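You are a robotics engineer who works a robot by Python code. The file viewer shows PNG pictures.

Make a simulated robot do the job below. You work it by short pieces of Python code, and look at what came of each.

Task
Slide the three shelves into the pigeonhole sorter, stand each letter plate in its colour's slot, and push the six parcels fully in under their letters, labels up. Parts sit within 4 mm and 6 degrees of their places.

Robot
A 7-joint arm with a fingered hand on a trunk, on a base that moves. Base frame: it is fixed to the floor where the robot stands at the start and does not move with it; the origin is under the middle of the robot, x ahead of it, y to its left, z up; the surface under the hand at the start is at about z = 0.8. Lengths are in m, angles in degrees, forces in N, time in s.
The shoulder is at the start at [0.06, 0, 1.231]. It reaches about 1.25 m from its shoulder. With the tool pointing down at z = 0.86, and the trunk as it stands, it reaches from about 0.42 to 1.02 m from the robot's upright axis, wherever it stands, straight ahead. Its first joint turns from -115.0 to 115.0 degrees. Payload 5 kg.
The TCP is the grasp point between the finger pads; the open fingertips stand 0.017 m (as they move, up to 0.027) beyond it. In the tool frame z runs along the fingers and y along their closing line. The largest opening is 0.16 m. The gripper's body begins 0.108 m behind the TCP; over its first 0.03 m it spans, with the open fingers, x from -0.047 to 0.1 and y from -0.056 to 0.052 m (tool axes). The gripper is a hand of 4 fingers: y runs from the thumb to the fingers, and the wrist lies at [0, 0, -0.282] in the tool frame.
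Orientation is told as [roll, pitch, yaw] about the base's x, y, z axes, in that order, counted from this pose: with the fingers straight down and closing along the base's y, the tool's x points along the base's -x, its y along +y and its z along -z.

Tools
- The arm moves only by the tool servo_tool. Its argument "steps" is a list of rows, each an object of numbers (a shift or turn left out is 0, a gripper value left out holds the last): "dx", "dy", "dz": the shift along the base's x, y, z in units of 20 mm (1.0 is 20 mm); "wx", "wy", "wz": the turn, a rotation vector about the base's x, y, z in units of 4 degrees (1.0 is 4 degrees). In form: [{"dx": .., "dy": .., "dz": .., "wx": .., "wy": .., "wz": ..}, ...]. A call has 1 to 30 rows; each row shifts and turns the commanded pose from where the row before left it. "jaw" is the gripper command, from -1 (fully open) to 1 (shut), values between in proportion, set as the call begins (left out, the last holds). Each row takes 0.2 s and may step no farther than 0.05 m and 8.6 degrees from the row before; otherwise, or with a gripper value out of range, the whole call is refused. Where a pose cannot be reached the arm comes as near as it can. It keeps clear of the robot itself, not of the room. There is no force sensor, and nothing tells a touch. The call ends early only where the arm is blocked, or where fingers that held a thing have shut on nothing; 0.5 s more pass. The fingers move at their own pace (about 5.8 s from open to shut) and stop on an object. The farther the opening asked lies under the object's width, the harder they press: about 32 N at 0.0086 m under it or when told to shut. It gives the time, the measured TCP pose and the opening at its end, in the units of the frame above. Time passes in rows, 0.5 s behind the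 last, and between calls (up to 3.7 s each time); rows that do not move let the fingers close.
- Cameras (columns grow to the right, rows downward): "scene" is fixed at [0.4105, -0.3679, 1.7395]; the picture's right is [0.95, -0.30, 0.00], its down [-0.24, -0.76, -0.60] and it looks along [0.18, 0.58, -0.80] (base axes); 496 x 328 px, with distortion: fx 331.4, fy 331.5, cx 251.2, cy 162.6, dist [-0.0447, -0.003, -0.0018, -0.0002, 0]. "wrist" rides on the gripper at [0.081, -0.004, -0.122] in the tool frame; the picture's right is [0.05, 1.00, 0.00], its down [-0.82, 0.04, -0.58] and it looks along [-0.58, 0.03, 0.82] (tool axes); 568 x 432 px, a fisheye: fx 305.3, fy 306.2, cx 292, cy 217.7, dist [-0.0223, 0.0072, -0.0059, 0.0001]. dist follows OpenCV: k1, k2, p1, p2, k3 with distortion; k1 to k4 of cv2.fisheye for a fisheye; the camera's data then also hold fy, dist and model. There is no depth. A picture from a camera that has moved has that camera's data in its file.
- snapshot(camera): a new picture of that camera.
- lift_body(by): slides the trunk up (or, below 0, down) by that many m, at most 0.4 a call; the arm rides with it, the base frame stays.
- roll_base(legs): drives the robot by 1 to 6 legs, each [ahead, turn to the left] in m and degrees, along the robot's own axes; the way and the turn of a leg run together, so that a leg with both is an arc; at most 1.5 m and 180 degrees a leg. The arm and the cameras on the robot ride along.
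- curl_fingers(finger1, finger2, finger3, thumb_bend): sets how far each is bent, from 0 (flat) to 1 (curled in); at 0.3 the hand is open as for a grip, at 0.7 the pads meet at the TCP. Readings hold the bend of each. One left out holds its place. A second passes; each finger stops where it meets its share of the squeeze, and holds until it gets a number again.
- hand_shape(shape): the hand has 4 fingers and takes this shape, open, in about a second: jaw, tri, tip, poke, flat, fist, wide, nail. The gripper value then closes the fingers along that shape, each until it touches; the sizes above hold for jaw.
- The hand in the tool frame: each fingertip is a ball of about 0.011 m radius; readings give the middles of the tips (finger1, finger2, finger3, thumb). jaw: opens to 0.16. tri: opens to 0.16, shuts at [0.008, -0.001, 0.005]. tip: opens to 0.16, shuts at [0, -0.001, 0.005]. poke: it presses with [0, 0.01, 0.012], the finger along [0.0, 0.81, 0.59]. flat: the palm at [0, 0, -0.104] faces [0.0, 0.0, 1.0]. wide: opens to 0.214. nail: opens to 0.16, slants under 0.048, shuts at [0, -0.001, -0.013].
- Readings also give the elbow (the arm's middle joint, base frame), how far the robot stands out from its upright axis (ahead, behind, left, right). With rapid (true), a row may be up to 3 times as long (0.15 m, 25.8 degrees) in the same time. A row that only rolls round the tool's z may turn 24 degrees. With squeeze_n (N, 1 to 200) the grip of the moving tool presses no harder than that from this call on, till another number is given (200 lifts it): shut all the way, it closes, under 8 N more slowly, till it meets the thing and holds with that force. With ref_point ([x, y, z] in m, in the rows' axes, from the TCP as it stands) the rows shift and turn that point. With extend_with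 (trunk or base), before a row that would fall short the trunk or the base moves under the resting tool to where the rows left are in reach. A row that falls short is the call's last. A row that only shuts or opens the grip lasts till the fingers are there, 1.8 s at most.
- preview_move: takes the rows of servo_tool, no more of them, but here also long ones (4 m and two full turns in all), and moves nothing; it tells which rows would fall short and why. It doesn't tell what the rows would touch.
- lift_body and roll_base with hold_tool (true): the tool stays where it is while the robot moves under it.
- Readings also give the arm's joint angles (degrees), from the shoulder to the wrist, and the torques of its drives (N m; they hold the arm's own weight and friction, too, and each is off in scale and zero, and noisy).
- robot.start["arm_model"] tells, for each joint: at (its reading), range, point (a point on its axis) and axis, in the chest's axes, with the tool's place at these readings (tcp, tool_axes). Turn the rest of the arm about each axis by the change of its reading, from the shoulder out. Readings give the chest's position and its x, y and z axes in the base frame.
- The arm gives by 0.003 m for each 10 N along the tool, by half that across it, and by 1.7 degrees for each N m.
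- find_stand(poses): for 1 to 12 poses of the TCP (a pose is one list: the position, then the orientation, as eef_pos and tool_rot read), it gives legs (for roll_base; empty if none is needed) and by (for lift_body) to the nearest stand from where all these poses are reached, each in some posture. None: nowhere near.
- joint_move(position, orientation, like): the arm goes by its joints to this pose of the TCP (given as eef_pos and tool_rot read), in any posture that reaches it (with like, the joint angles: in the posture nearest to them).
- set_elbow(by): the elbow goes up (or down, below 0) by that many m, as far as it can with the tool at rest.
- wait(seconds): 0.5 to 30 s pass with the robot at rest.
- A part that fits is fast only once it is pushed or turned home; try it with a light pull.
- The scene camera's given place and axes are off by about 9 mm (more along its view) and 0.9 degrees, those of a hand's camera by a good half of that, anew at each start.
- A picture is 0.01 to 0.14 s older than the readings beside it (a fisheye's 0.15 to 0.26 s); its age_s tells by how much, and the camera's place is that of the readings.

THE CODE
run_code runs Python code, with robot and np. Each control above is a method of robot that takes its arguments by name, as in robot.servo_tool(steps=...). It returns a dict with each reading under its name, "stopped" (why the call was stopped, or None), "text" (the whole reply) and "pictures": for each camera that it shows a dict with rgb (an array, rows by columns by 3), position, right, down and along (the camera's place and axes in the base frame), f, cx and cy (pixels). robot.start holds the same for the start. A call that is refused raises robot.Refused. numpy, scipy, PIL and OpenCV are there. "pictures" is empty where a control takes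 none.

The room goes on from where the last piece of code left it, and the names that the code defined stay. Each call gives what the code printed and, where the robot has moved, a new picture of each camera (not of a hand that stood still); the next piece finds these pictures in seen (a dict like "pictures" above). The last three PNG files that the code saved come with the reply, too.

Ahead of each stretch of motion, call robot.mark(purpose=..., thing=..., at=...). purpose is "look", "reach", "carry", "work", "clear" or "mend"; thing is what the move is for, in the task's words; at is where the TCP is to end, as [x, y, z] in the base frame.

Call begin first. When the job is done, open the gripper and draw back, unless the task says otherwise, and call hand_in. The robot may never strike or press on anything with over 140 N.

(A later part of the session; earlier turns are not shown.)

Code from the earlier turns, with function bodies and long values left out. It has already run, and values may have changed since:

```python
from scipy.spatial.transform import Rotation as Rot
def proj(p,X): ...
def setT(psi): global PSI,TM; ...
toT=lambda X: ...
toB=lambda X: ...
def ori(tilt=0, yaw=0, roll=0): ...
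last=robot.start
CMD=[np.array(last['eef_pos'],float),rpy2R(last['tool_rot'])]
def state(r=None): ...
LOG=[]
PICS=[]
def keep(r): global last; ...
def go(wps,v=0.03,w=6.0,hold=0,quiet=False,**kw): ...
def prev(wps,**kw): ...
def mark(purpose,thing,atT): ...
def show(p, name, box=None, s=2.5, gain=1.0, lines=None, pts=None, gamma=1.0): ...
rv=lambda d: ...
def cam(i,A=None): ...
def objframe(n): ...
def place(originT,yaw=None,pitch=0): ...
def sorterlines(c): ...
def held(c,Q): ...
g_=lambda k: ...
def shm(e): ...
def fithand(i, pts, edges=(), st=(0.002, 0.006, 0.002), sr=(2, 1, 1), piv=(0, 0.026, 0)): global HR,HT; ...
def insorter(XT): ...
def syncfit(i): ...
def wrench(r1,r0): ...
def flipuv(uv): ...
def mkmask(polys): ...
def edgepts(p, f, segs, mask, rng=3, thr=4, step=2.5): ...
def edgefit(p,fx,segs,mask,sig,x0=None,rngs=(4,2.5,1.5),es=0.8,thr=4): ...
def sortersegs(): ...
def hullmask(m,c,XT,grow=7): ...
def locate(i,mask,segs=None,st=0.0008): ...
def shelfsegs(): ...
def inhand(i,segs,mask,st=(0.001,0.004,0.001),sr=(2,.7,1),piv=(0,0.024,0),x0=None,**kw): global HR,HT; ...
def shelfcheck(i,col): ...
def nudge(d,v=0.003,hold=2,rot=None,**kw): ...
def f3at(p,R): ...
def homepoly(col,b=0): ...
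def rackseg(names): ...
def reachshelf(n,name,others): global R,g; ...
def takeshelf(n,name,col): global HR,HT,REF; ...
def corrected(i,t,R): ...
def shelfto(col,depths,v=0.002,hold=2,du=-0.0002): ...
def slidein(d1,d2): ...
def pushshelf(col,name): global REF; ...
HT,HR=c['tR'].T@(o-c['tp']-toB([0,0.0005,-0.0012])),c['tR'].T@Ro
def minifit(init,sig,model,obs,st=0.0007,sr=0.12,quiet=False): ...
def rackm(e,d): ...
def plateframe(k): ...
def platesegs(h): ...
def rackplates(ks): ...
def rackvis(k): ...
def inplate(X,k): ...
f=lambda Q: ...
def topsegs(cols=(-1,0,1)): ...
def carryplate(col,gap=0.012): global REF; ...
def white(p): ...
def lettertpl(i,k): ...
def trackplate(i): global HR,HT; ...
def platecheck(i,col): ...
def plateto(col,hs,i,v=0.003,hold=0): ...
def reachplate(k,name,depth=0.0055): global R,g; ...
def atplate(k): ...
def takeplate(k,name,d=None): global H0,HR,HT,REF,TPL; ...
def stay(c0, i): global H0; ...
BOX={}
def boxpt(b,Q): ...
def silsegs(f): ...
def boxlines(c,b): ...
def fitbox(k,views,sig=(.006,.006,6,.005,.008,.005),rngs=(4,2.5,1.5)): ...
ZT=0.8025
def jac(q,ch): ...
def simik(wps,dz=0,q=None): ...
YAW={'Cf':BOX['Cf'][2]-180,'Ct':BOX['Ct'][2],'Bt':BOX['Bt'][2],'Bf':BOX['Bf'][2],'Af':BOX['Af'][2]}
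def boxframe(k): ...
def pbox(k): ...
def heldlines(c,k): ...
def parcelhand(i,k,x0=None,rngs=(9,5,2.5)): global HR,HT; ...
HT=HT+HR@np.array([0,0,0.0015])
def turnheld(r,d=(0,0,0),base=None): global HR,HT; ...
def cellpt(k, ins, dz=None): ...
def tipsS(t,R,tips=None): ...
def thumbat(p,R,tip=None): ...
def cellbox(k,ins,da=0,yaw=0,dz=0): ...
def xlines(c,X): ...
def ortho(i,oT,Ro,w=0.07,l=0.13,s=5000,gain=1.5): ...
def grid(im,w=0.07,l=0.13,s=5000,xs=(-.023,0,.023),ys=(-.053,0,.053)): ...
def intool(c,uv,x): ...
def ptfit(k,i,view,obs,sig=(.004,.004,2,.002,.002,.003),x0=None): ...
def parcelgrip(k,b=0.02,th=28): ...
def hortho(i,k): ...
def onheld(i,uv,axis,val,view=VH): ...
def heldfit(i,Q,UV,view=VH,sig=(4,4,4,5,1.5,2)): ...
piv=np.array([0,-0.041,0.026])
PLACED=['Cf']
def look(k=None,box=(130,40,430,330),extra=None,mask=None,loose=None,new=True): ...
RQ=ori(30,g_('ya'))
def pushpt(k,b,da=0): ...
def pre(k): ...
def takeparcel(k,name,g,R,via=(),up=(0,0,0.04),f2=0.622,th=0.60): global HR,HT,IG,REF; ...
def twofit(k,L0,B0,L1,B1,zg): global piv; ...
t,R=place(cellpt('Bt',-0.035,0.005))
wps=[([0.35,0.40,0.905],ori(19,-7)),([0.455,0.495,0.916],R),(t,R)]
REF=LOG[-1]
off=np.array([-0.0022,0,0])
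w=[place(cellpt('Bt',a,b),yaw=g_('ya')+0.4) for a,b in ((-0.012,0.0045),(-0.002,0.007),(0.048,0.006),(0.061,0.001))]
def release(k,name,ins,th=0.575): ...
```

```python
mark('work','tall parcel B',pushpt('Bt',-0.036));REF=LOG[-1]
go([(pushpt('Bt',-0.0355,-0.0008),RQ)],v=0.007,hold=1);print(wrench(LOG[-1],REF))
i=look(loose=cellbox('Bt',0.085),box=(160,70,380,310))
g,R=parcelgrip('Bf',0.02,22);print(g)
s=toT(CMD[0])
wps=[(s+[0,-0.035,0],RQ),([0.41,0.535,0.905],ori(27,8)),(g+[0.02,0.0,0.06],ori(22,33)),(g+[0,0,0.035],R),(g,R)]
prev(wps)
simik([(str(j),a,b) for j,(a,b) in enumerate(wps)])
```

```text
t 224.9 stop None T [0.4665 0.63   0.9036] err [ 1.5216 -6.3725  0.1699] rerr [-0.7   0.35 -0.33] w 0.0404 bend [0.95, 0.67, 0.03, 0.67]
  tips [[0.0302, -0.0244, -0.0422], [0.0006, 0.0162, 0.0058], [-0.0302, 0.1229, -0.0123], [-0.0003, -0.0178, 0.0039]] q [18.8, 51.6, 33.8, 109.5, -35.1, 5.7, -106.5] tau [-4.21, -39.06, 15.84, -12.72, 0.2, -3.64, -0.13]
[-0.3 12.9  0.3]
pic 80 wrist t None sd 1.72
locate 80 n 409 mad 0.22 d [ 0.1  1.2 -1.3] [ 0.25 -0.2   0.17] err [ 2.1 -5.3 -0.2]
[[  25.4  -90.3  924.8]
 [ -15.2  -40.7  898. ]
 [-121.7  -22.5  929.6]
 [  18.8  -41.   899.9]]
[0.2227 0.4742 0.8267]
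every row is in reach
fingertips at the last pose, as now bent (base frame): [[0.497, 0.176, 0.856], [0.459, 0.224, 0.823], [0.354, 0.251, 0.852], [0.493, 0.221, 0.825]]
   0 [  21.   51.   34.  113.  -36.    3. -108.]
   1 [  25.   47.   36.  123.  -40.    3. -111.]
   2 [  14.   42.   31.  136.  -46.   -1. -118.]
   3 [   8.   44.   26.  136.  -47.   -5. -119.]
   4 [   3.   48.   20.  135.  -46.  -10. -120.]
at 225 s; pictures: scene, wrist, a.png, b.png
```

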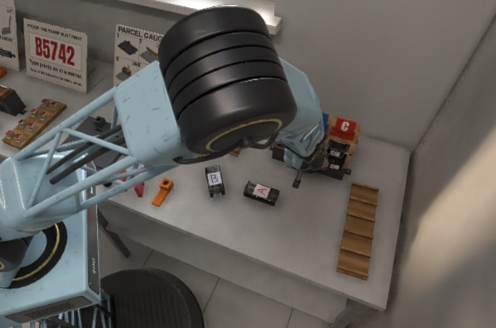

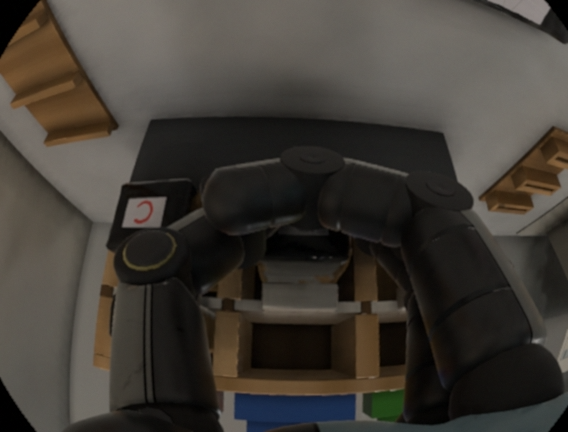

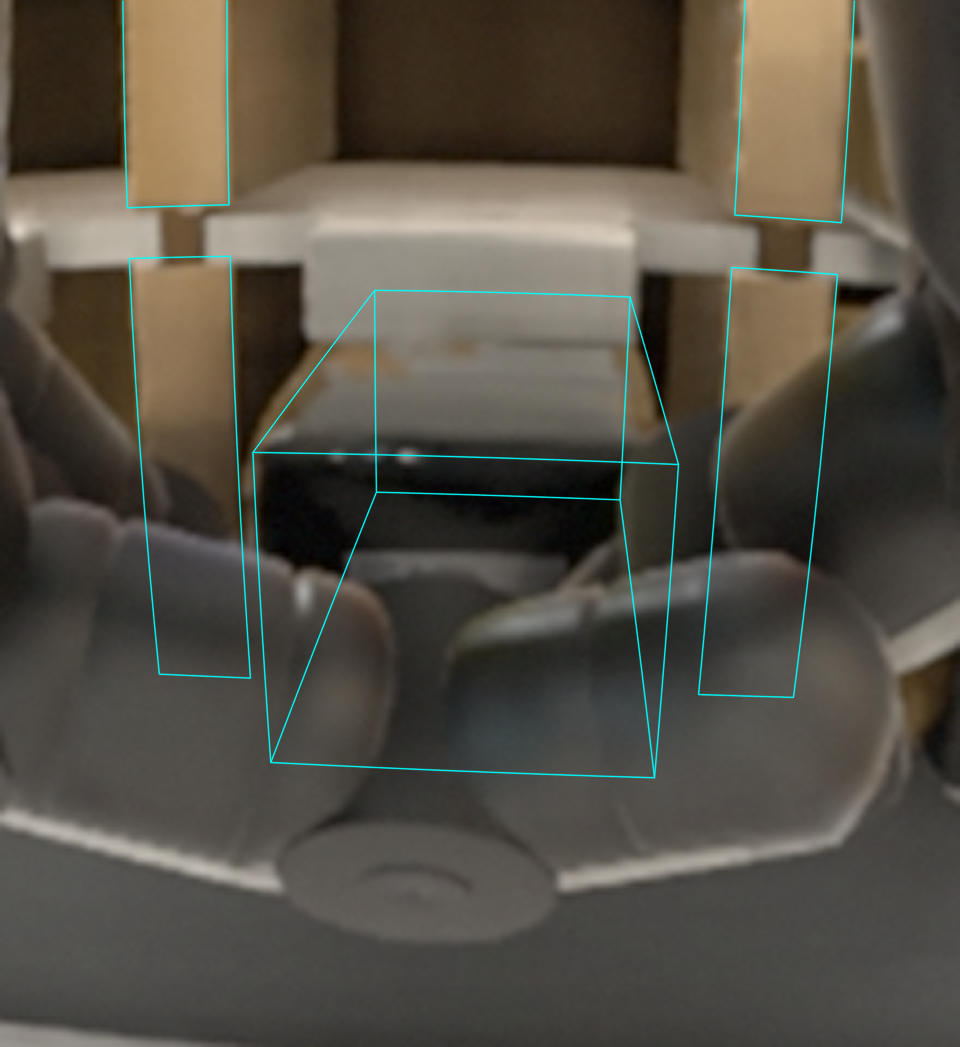

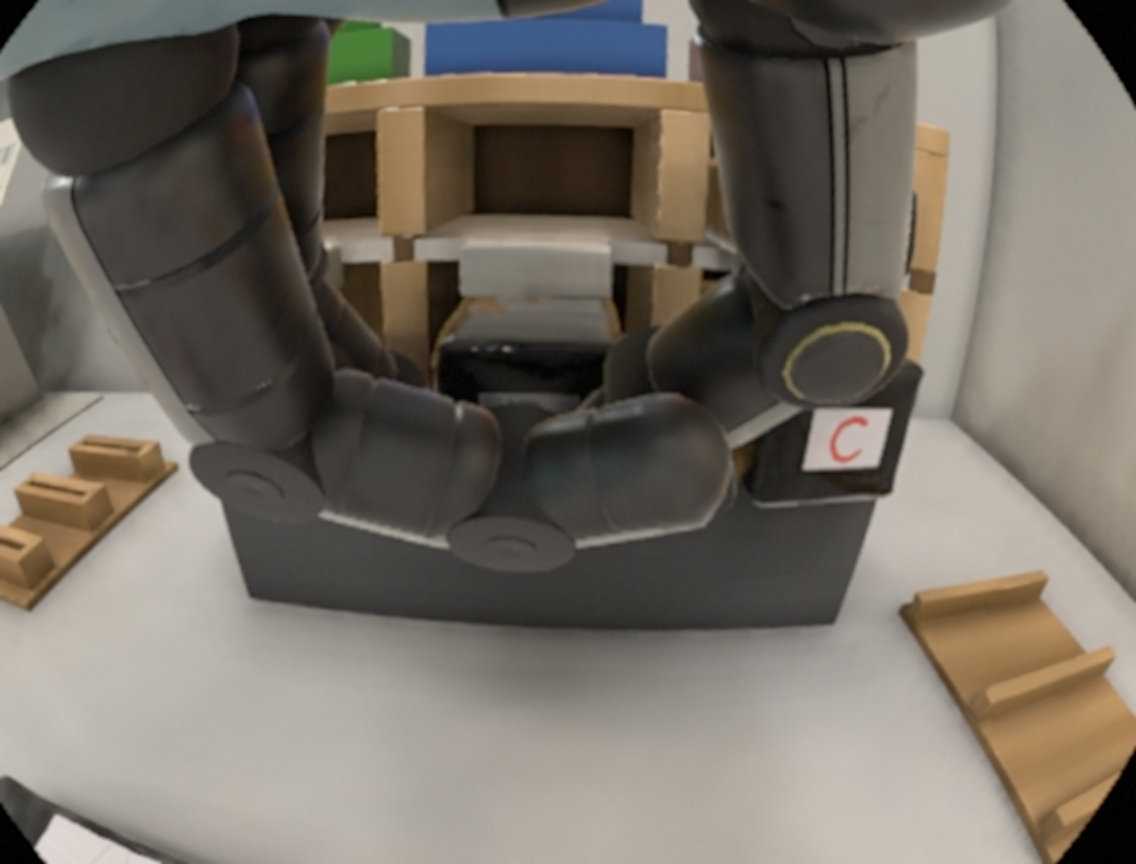

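```python
PLACED.append('Bt')
c=cam(57);tip=g+toT(R@np.array(last['fingertips'][2]));print(tip)
circ=lambda z:[tip*[1,1,0]+[0.015*np.cos(a),0.015*np.sin(a),z] for a in np.linspace(0,6.283,16)]
show(PICS[64],'a.png',(130,140,250,230),8,gain=1.3,gamma=0.8,lines=[proj(c,toB(np.array(circ(z)))) for z in (ZT,0.835)]+boxlines(c,BOX['Bf']))
c=cam(74)
show(PICS[74],'b.png',(0,150,200,350),4,gain=1.1,lines=[proj(c,toB(np.array(circ(z)))) for z in (ZT,0.84)])
```

```text
[0.1099 0.4203 0.8494]
at 225 s; pictures: a.png, b.png
```

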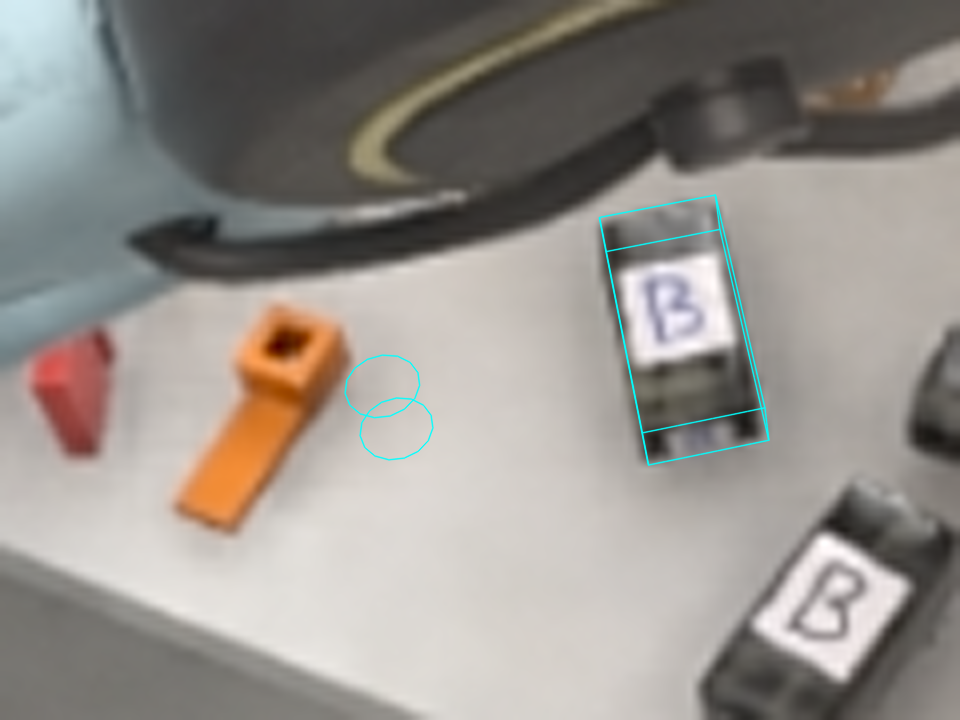

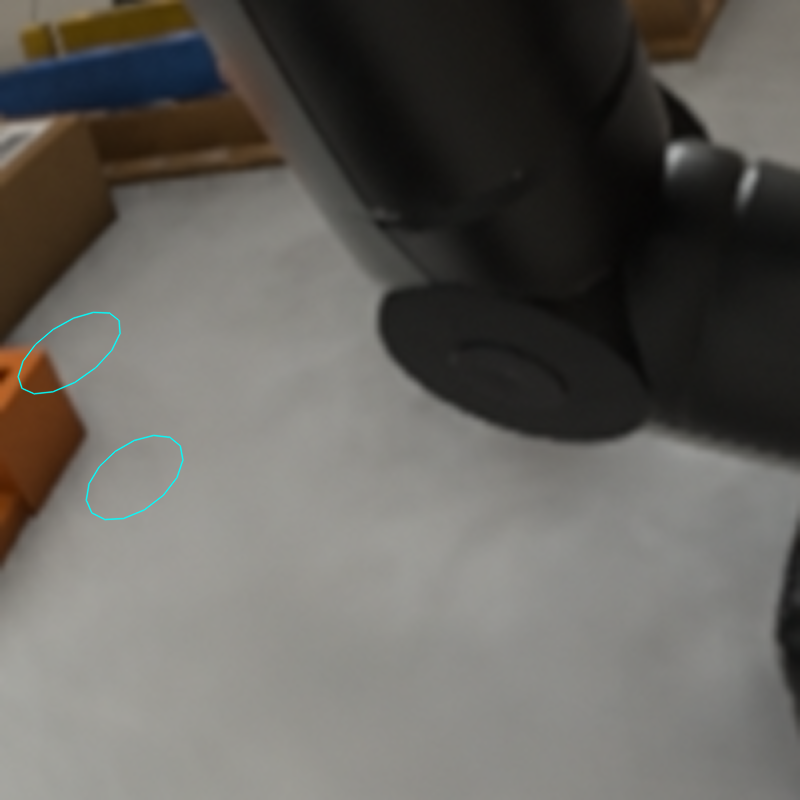

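```python
mark('clear','tall parcel B',s+[0,-0.035,0])
go([wps[0]],v=0.02,quiet=True)
mark('reach','flat parcel B',g)
keep(robot.curl_fingers(finger2=0.52,thumb_bend=0.52))
go(wps[1:4],hold=2)
i=pre('Bf')
```

```text
t 229.7 stop None T [0.2242 0.4736 0.8644] err [ 1.482  -0.679   2.6892] rerr [-0.46 -0.22 -0.29] w 0.0452 bend [0.95, 0.52, 0.03, 0.52]
  tips [[0.0302, -0.0244, -0.0422], [-0.0004, 0.0456, 0.0068], [-0.0302, 0.1229, -0.0123], [0.0003, -0.0495, 0.005]] q [7.4, 43.9, 25.6, 136.5, -49.3, -4.6, -116.1] tau [2.54, -30.33, 6.27, -3.99, 0.17, -0.36, 0.14]
pic 81 wrist t None sd 2.64
at 230 s; pictures: scene, wrist, a.png, b.png
```

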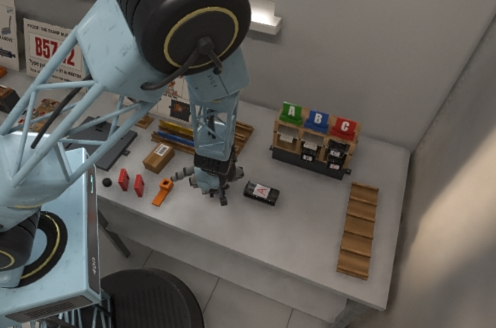

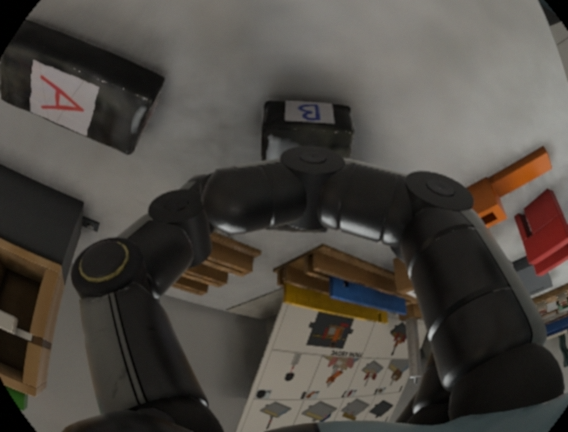

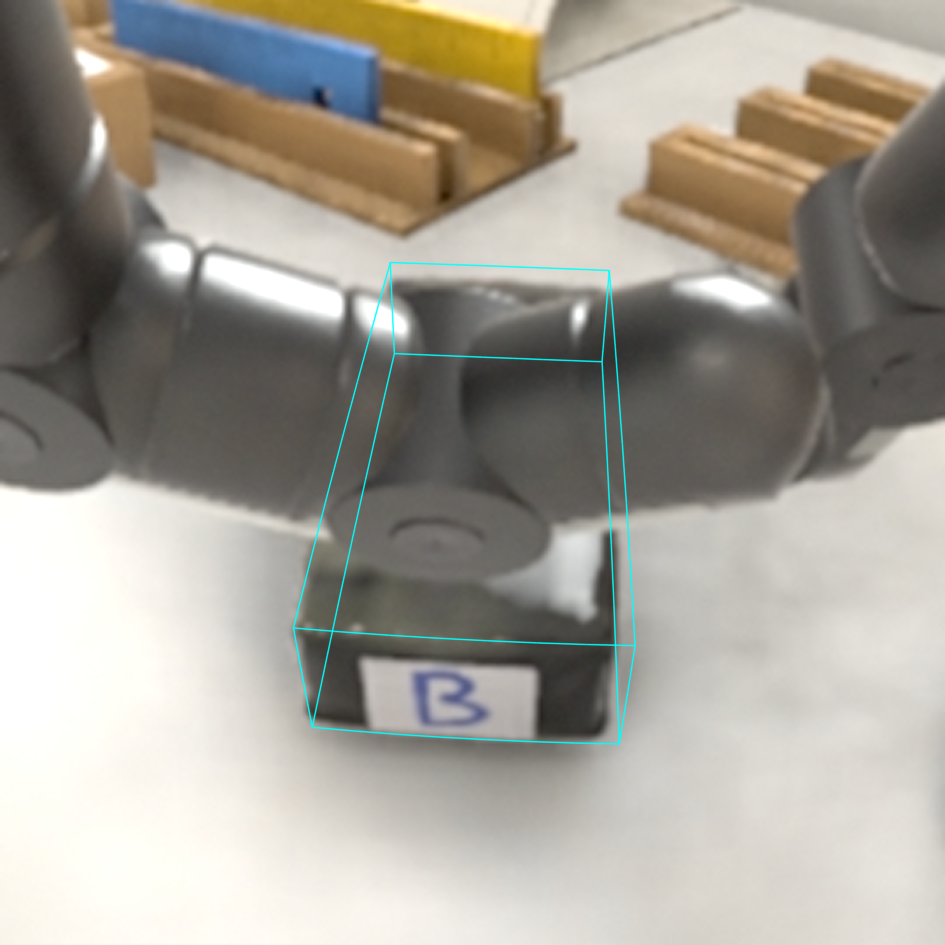

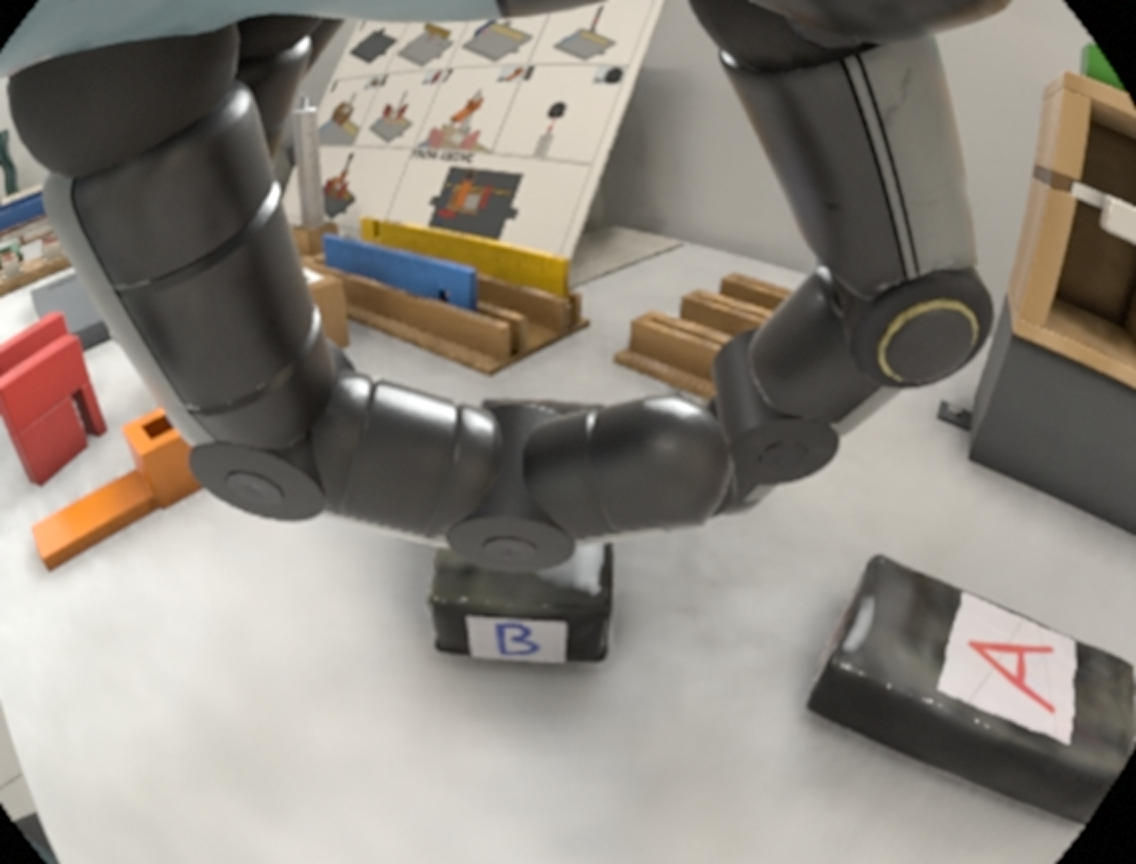

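```python
BOX['Bf'][:2]+=(rv([0,0,YAW['Bf']])@[-0.0017,0,0])[:2]
g,R=parcelgrip('Bf',0.020,22);g[2]-=0.004
takeparcel('Bf','flat parcel B',g,R,up=[0.004,0,0.045])
```

```text
t 231.2 stop None T [0.2242 0.4717 0.8242] err [ 2.8258 -1.5156  1.4892] rerr [-0.38 -0.16 -0.29] w 0.0452 bend [0.95, 0.52, 0.03, 0.52]
  tips [[0.0302, -0.0244, -0.0422], [-0.0004, 0.0456, 0.0068], [-0.0302, 0.1229, -0.0123], [0.0003, -0.0495, 0.005]] q [2.9, 48.3, 20.0, 135.1, -42.3, -9.3, -124.0] tau [2.34, -31.47, 4.55, -1.99, 0.12, -0.31, 0.07]
t 232.5 stop None T [0.2238 0.4724 0.8258] err [ 2.3906 -0.837   3.0892] rerr [-0.51 -0.14 -0.35] w 0.0406 bend [0.95, 0.54, 0.03, 0.62]
  tips [[0.0302, -0.0244, -0.0422], [-0.0002, 0.0423, 0.0089], [-0.0302, 0.1229, -0.0123], [-0.0001, -0.0306, 0.0041]] q [3.3, 48.3, 20.3, 135.0, -42.5, -8.9, -124.0] tau [2.29, -29.24, 5.15, -0.96, -0.1, 0.39, 0.08]
pic 82 wrist t None sd 2.53
t 234.0 stop None T [0.2268 0.4725 0.8696] err [ 1.4506 -0.7605  1.8892] rerr [-0.16  0.22 -0.12] w 0.0399 bend [0.95, 0.53, 0.03, 0.62]
  tips [[0.0302, -0.0244, -0.0422], [0.0007, 0.0445, 0.009], [-0.0302, 0.1229, -0.0123], [0.0003, -0.0275, 0.0043]] q [10.7, 44.2, 28.4, 136.5, -44.8, -2.9, -121.8] tau [2.11, -30.28, 6.86, -3.36, 0.07, -0.4, 0.03]
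pic 83 wrist t None sd 2.25
at 234 s; pictures: scene, wrist, a.png, b.png, c.png
```

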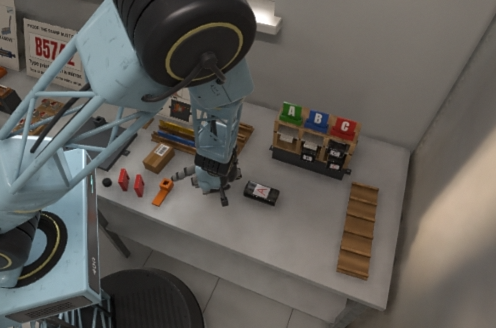

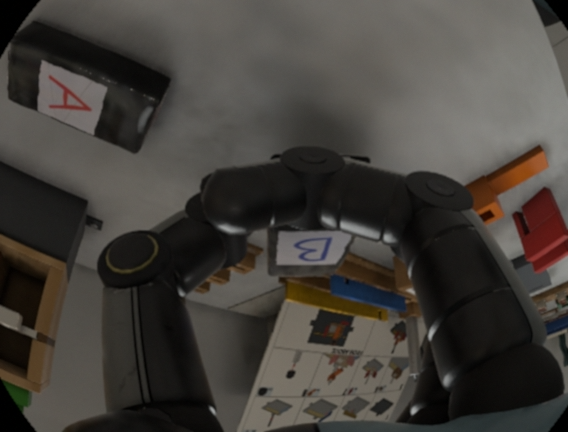

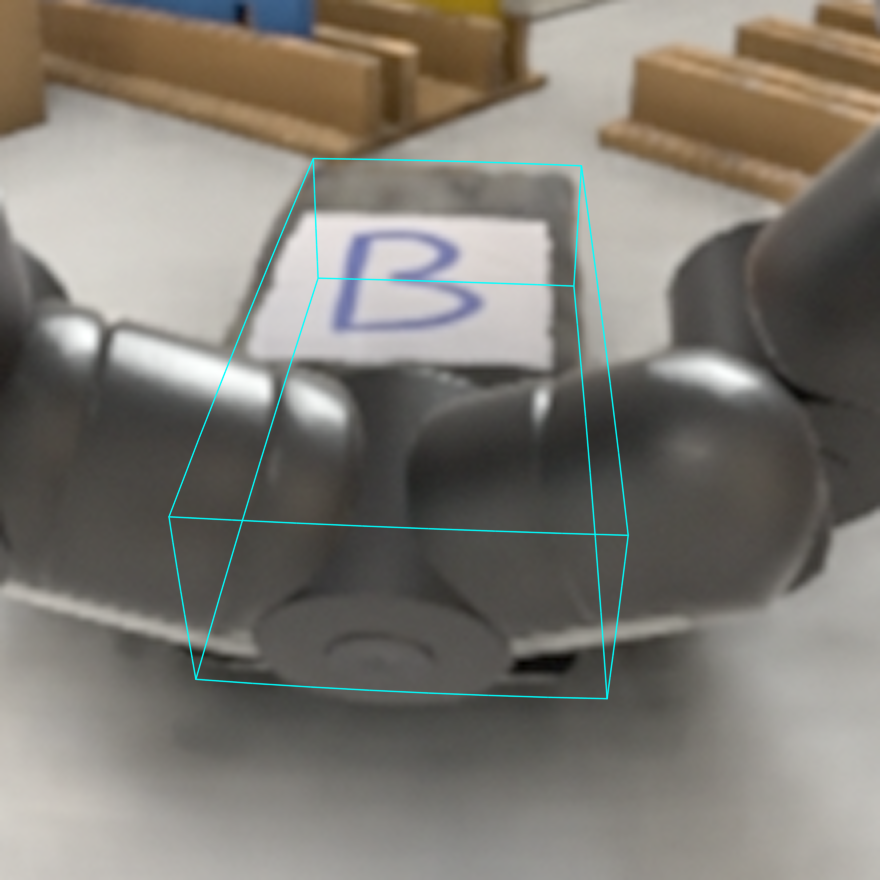

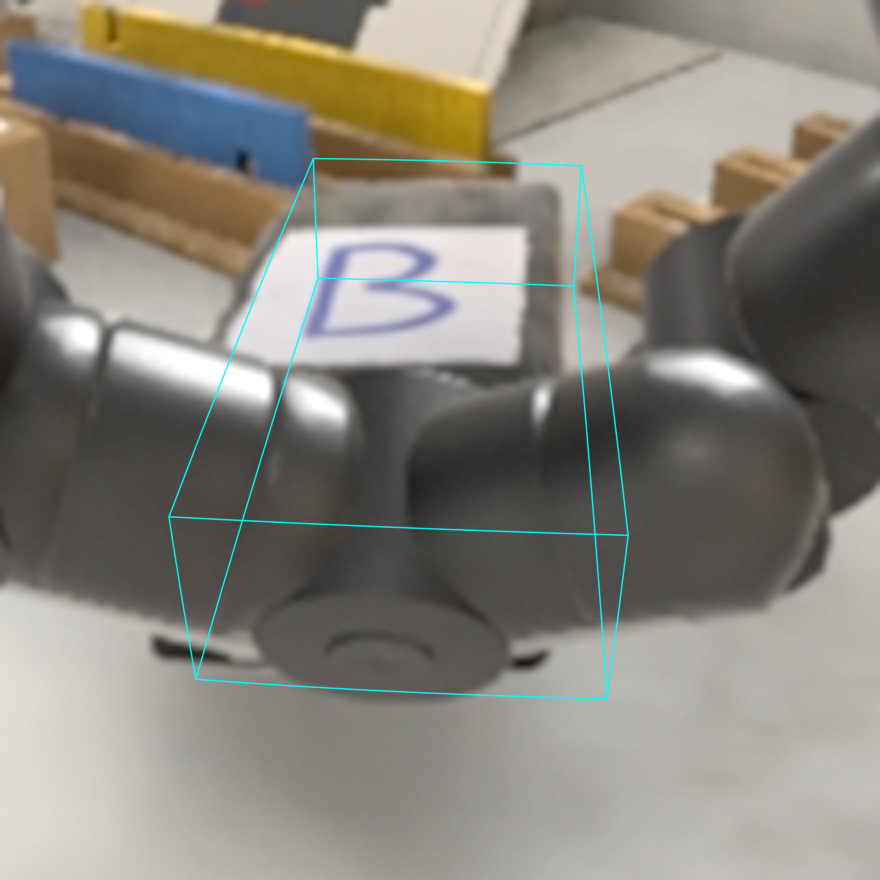

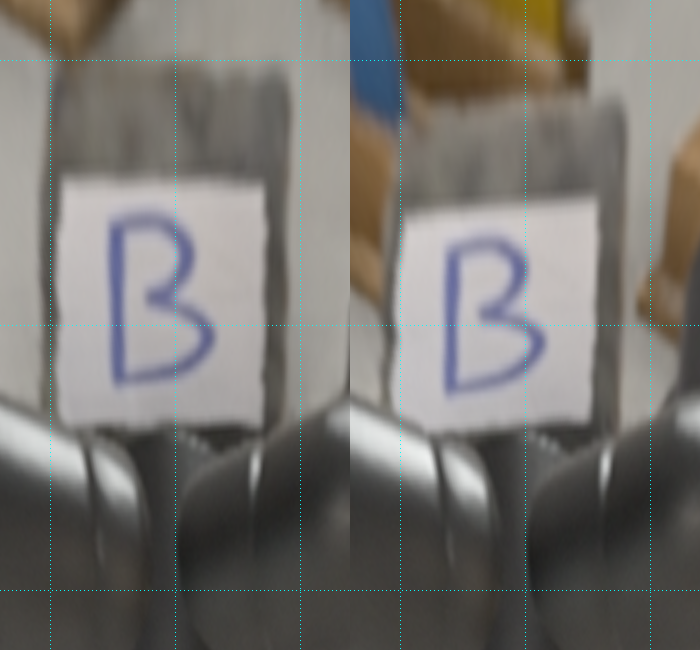

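```python
twofit('Bf',[(301,213),(550,221),(554,367),(244,358)],[(186,664),(578,674)],[(284,228),(528,226),(522,365),(214,361)],[(156,657),(547,671)],0.016)
t,R=place(cellpt('Bf',-0.035,0.0075));print(t,np.degrees(Rot.from_matrix(TM.T@R@ori(22).T@TM).as_rotvec()))
print(tipsS(*place(cellpt('Bf',0.052,0.001))))
wps=[([0.26,0.478,0.905],ori(22,31)),([0.44,0.51,0.972],ori(24,5)),(t,R)]
prev(wps);go(wps,hold=2)
i=look('Bf')
```

```text
x [ 0.2 -1.  -0.4 -2.6  2.   0.6] res [-0.4  1.3 -0.1 -0.2 -0.4  1.3 -0.1 -0.2  0.8 -0.6 -0.4  0.5 -1.1 -1.   1.8 -1.5]
[[-20.6  20.7  20.4 -20.4]
 [ 25.5  23.6 -23.5 -22.9]
 [ 25.   25.   25.   25. ]]
x [-2.1 -1.9 -1.  -4.2 -0.3  0.5] res [ 0.3  0.4 -0.3 -0.5  0.1  0.3 -0.2 -0.1 -0.2 -0.2  0.2  0.1]
tips in parcel [[-36.1 -38.2  16. ]
 [ 36.1 -38.3  16.6]]
[0.4757 0.544  0.9772] [1.5003 3.082  1.5027]
[[  35.5  -87.3  996. ]
 [ -36.1  -41.2  964.5]
 [-113.   -22.9 1000.5]
 [  36.1  -41.3  965.1]]
every row is in reach
fingertips at the last pose, as now bent (base frame): [[0.707, 0.062, 1.004], [0.682, 0.143, 0.973], [0.633, 0.205, 1.01], [0.737, 0.096, 0.974]]
t 237.0 stop None T [0.4793 0.543  0.9772] err [ 3.598  -0.9625  0.0336] rerr [-0.31  0.05  0.11] w 0.0399 bend [0.95, 0.53, 0.03, 0.62]
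  tips [[0.0302, -0.0244, -0.0422], [0.0007, 0.0445, 0.009], [-0.0302, 0.1229, -0.0123], [0.0003, -0.0275, 0.0043]] q [34.3, 46.2, 46.4, 113.7, -32.9, 21.0, -113.0] tau [1.75, -34.96, 11.24, -9.17, 0.25, -0.55, 0.18]
pic 84 wrist t None sd 2.36
locate 84 n 231 mad 0.2 d [ 0.4 -0.3  0.2] [ 0.1  -0.15  0.03] err [ 4.4 -0.7  0.7]
[[ -20.5  -20.5  -20.8  -20.8   29.5   29.5   29.2   29.2]
 [-145.9 -145.8  -35.9  -35.8 -145.7 -145.7  -35.7  -35.7]
 [ 955.7  980.7  955.5  980.5  955.7  980.7  955.5  980.5]]
[[  40.1 -174.9 1003.2]
 [ -31.6 -129.1  971.7]
 [-108.7 -110.9 1007.7]
 [  40.5 -129.   972.3]]
at 237 s; pictures: scene, wrist, a.png, b.png
```

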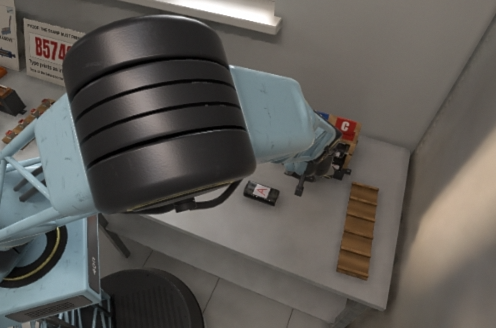

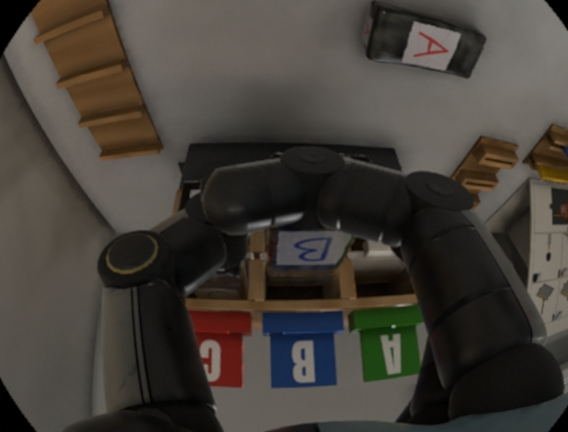

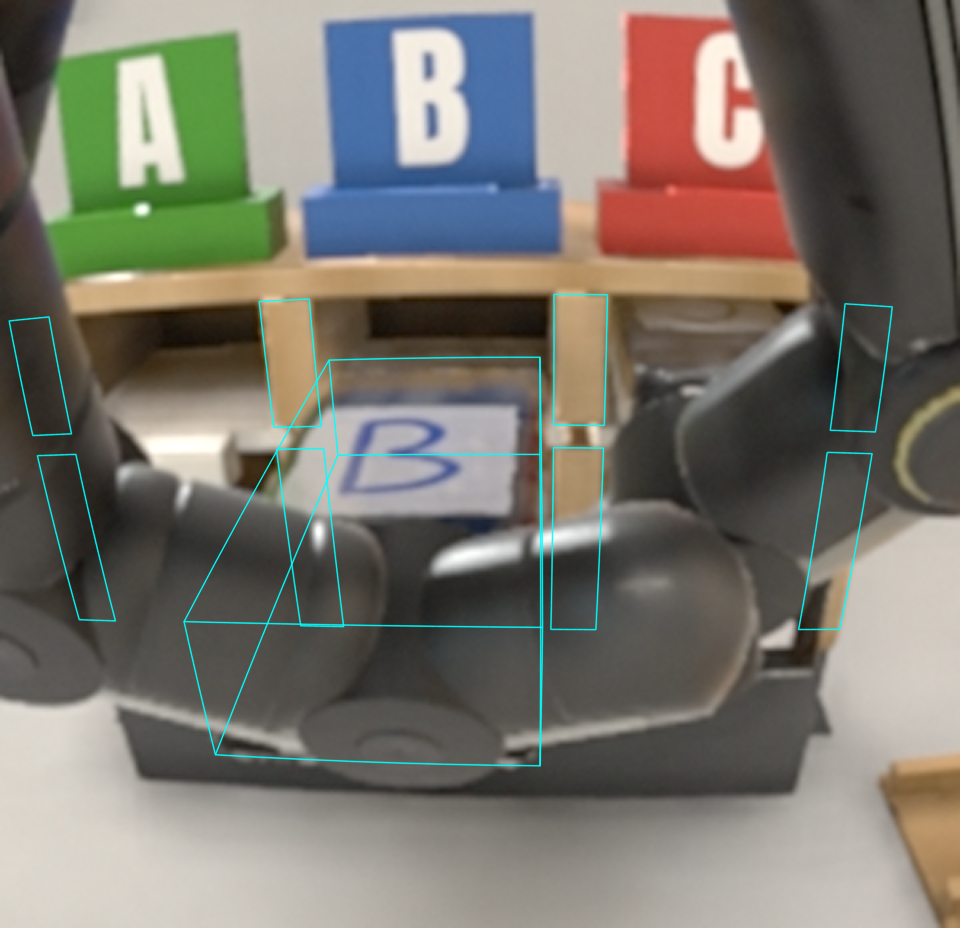

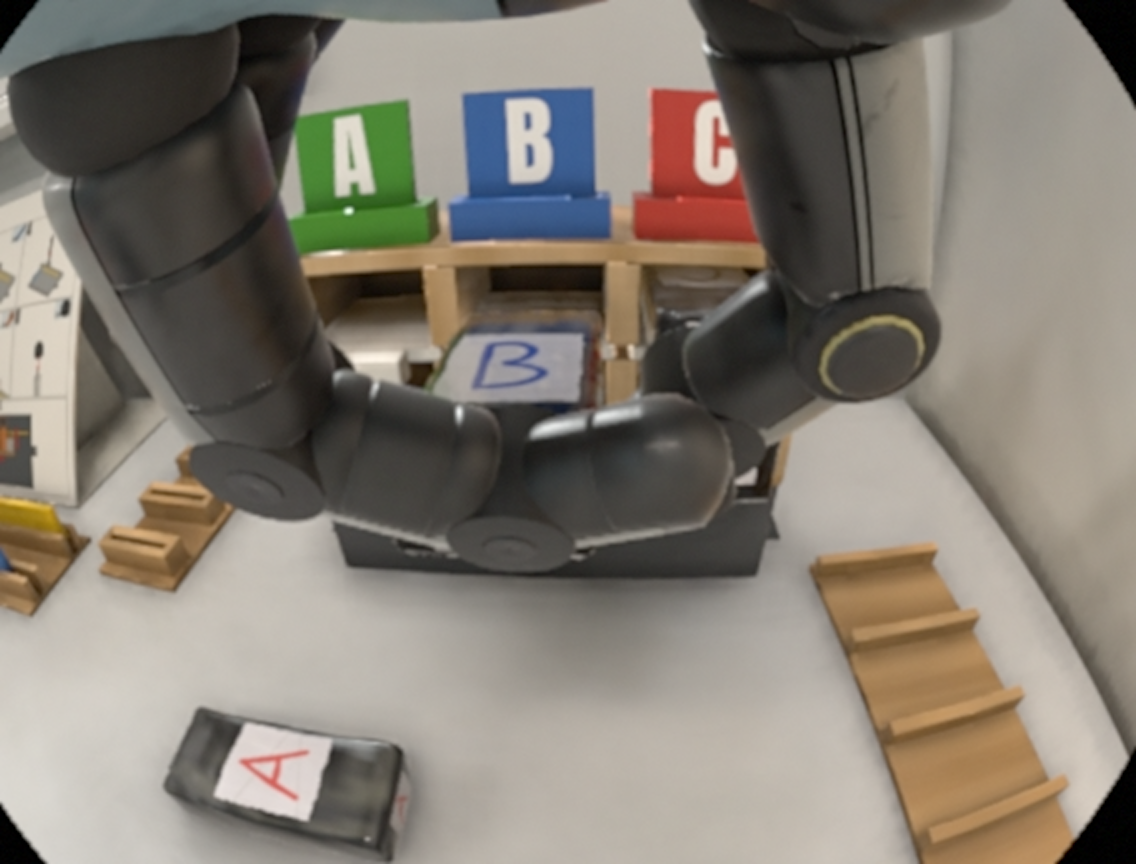

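```python
REF=LOG[-1]
off=np.array([-0.0022,0,0])
w=[place(cellpt('Bf',a,b)) for a,b in ((-0.012,0.0065),(0.038,0.0055),(0.051,-0.0005))]
go([(t+off,R) for t,R in w],v=0.012,hold=2);print(wrench(LOG[-1],REF))
i=look('Bf')
```

```text
t 239.2 stop None T [0.4755 0.63   0.9709] err [2.7097 0.0029 1.7336] rerr [-0.21  0.06  0.11] w 0.04 bend [0.95, 0.53, 0.03, 0.62]
  tips [[0.0302, -0.0244, -0.0422], [0.0007, 0.0445, 0.009], [-0.0302, 0.1229, -0.0123], [0.0003, -0.0275, 0.0043]] q [24.5, 49.8, 43.8, 104.7, -33.0, 23.6, -108.8] tau [2.18, -36.99, 10.72, -8.73, 0.19, -0.4, 0.15]
[ 0.1 -1.7  2. ]
pic 85 wrist t None sd 3.94
locate 85 n 332 mad 0.17 d [ 0.  -0.4  0.2] [-0.05  0.12  0.08] err [ 2.7 -0.4  2.5]
[[-24.5 -24.4 -24.8 -24.8  25.5  25.6  25.2  25.2]
 [-59.7 -59.5  50.3  50.5 -59.5 -59.4  50.5  50.6]
 [949.6 974.6 949.  974.  949.5 974.5 948.9 973.9]]
[[  36.2  -88.6  997.1]
 [ -35.6  -42.9  965.6]
 [-112.5  -24.6 1001.6]
 [  36.6  -42.7  966.1]]
at 239 s; pictures: scene, wrist, a.png, b.png
```

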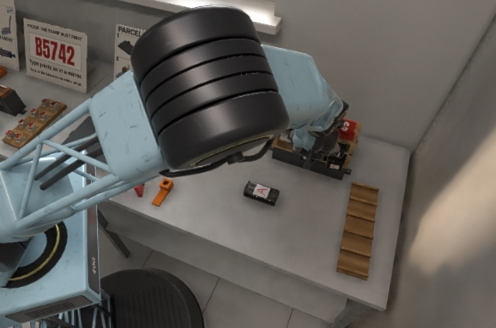

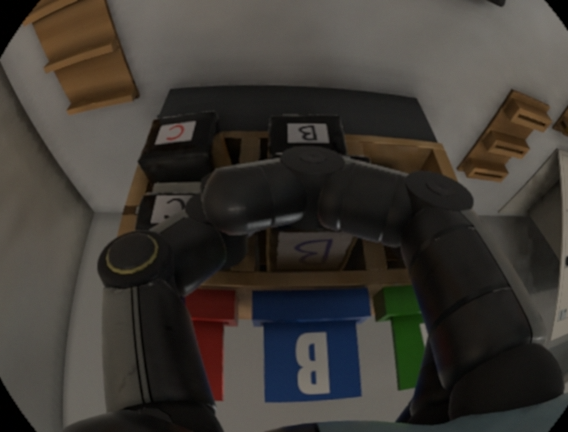

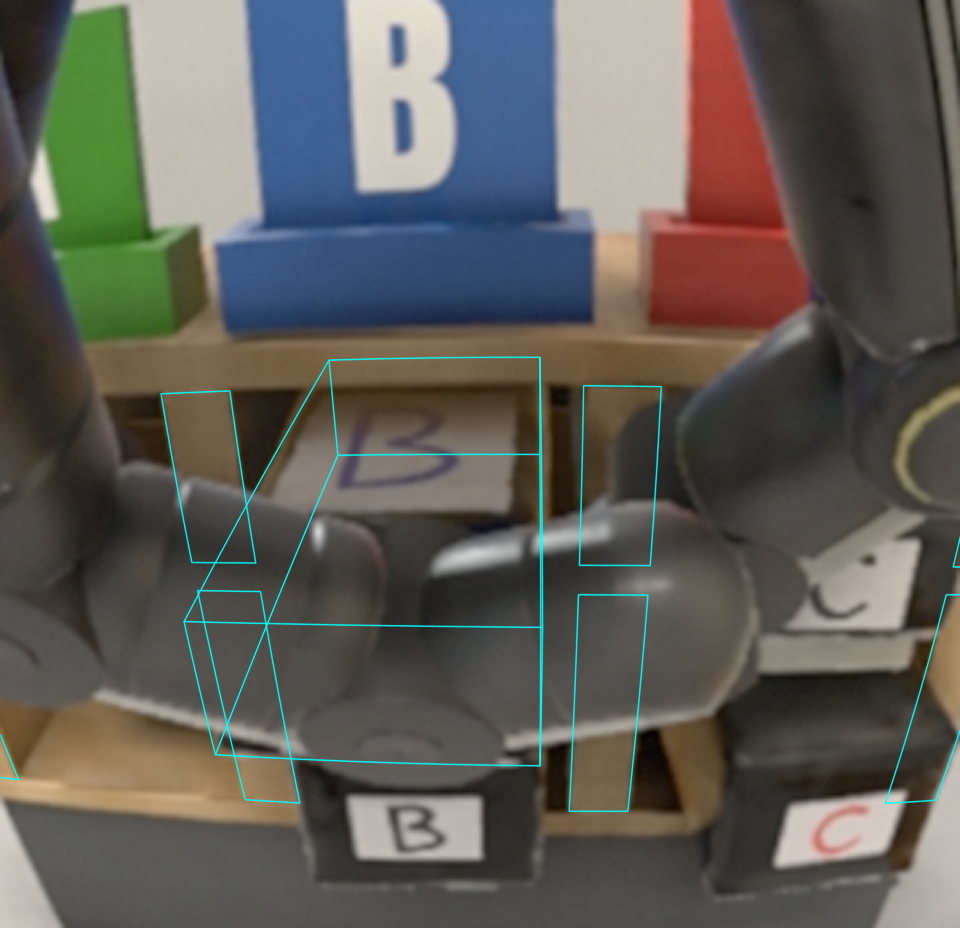

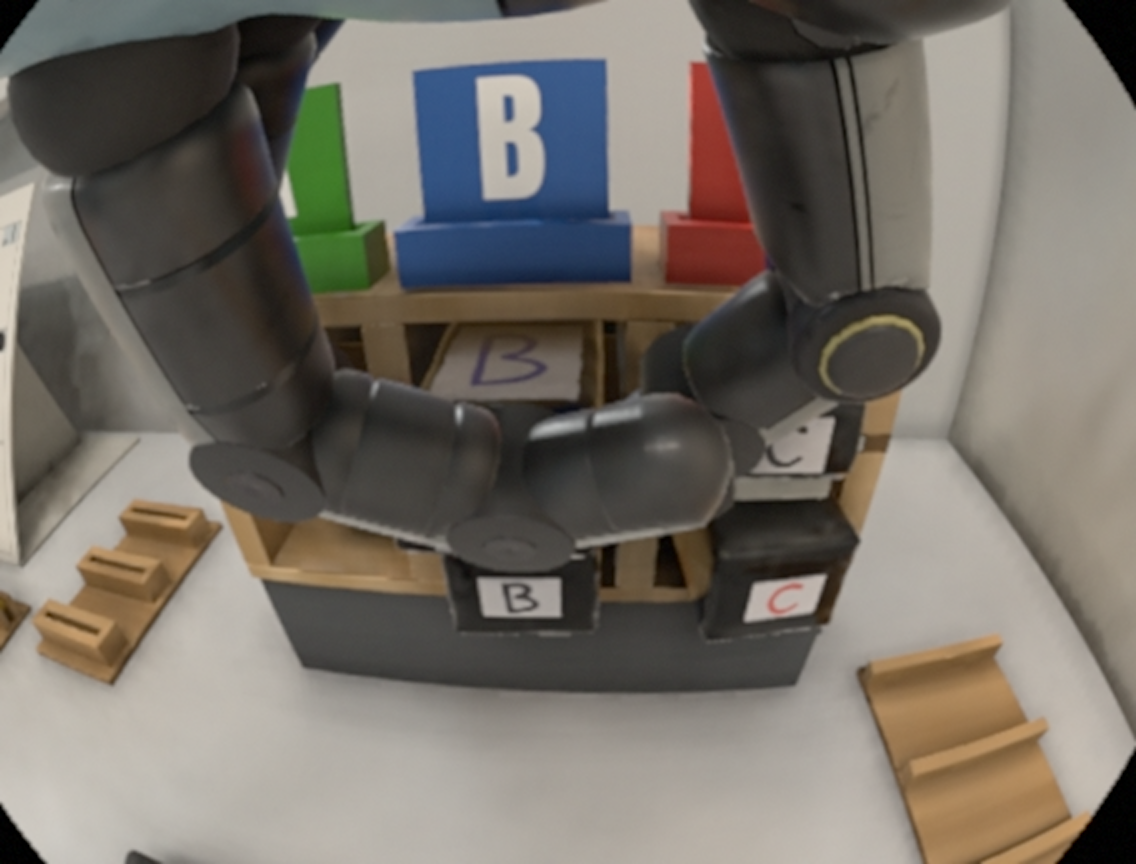

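```python
release('Bf','flat parcel B',0.052,0.585)
i=look(loose=cellbox('Bf',0.052),box=(160,70,380,310))
```

```text
t 240.3 stop None T [0.4766 0.6294 0.97  ] err [ 3.7979 -0.5222  0.8336] rerr [-0.11 -0.04  0.17] w 0.0414 bend [0.95, 0.5, 0.03, 0.57]
  tips [[0.0302, -0.0244, -0.0422], [0.0002, 0.0507, 0.0073], [-0.0302, 0.1229, -0.0123], [0.0003, -0.0373, 0.0041]] q [24.4, 49.8, 43.7, 104.7, -33.1, 23.5, -108.7] tau [2.28, -38.26, 11.2, -9.95, 0.31, -0.44, 0.15]
t 242.8 stop None T [0.4659 0.5899 0.9681] err [1.2816 0.0688 2.1699] rerr [-0.1   0.09  0.02] w 0.0403 bend [0.95, 0.66, 0.03, 0.67]
  tips [[0.0302, -0.0244, -0.0422], [0.0005, 0.0167, 0.007], [-0.0302, 0.1229, -0.0123], [-0.0011, -0.0194, 0.0038]] q [28.3, 46.0, 41.6, 115.0, -35.5, 9.1, -108.0] tau [2.62, -34.62, 10.16, -8.99, 0.17, -0.78, 0.12]
pic 86 wrist t None sd 2.53
locate 86 n 307 mad 0.14 d [ 0.4 -0.3 -1. ] [ 0.05 -0.14 -0.05] err [ 2.5 -0.5  1.4]
[[  25.1 -132.1  988.8]
 [ -16.   -81.8  961.1]
 [-122.2  -64.8  993.2]
 [  20.1  -82.   964.6]]
at 243 s; pictures: scene, wrist, a.png, b.png
```

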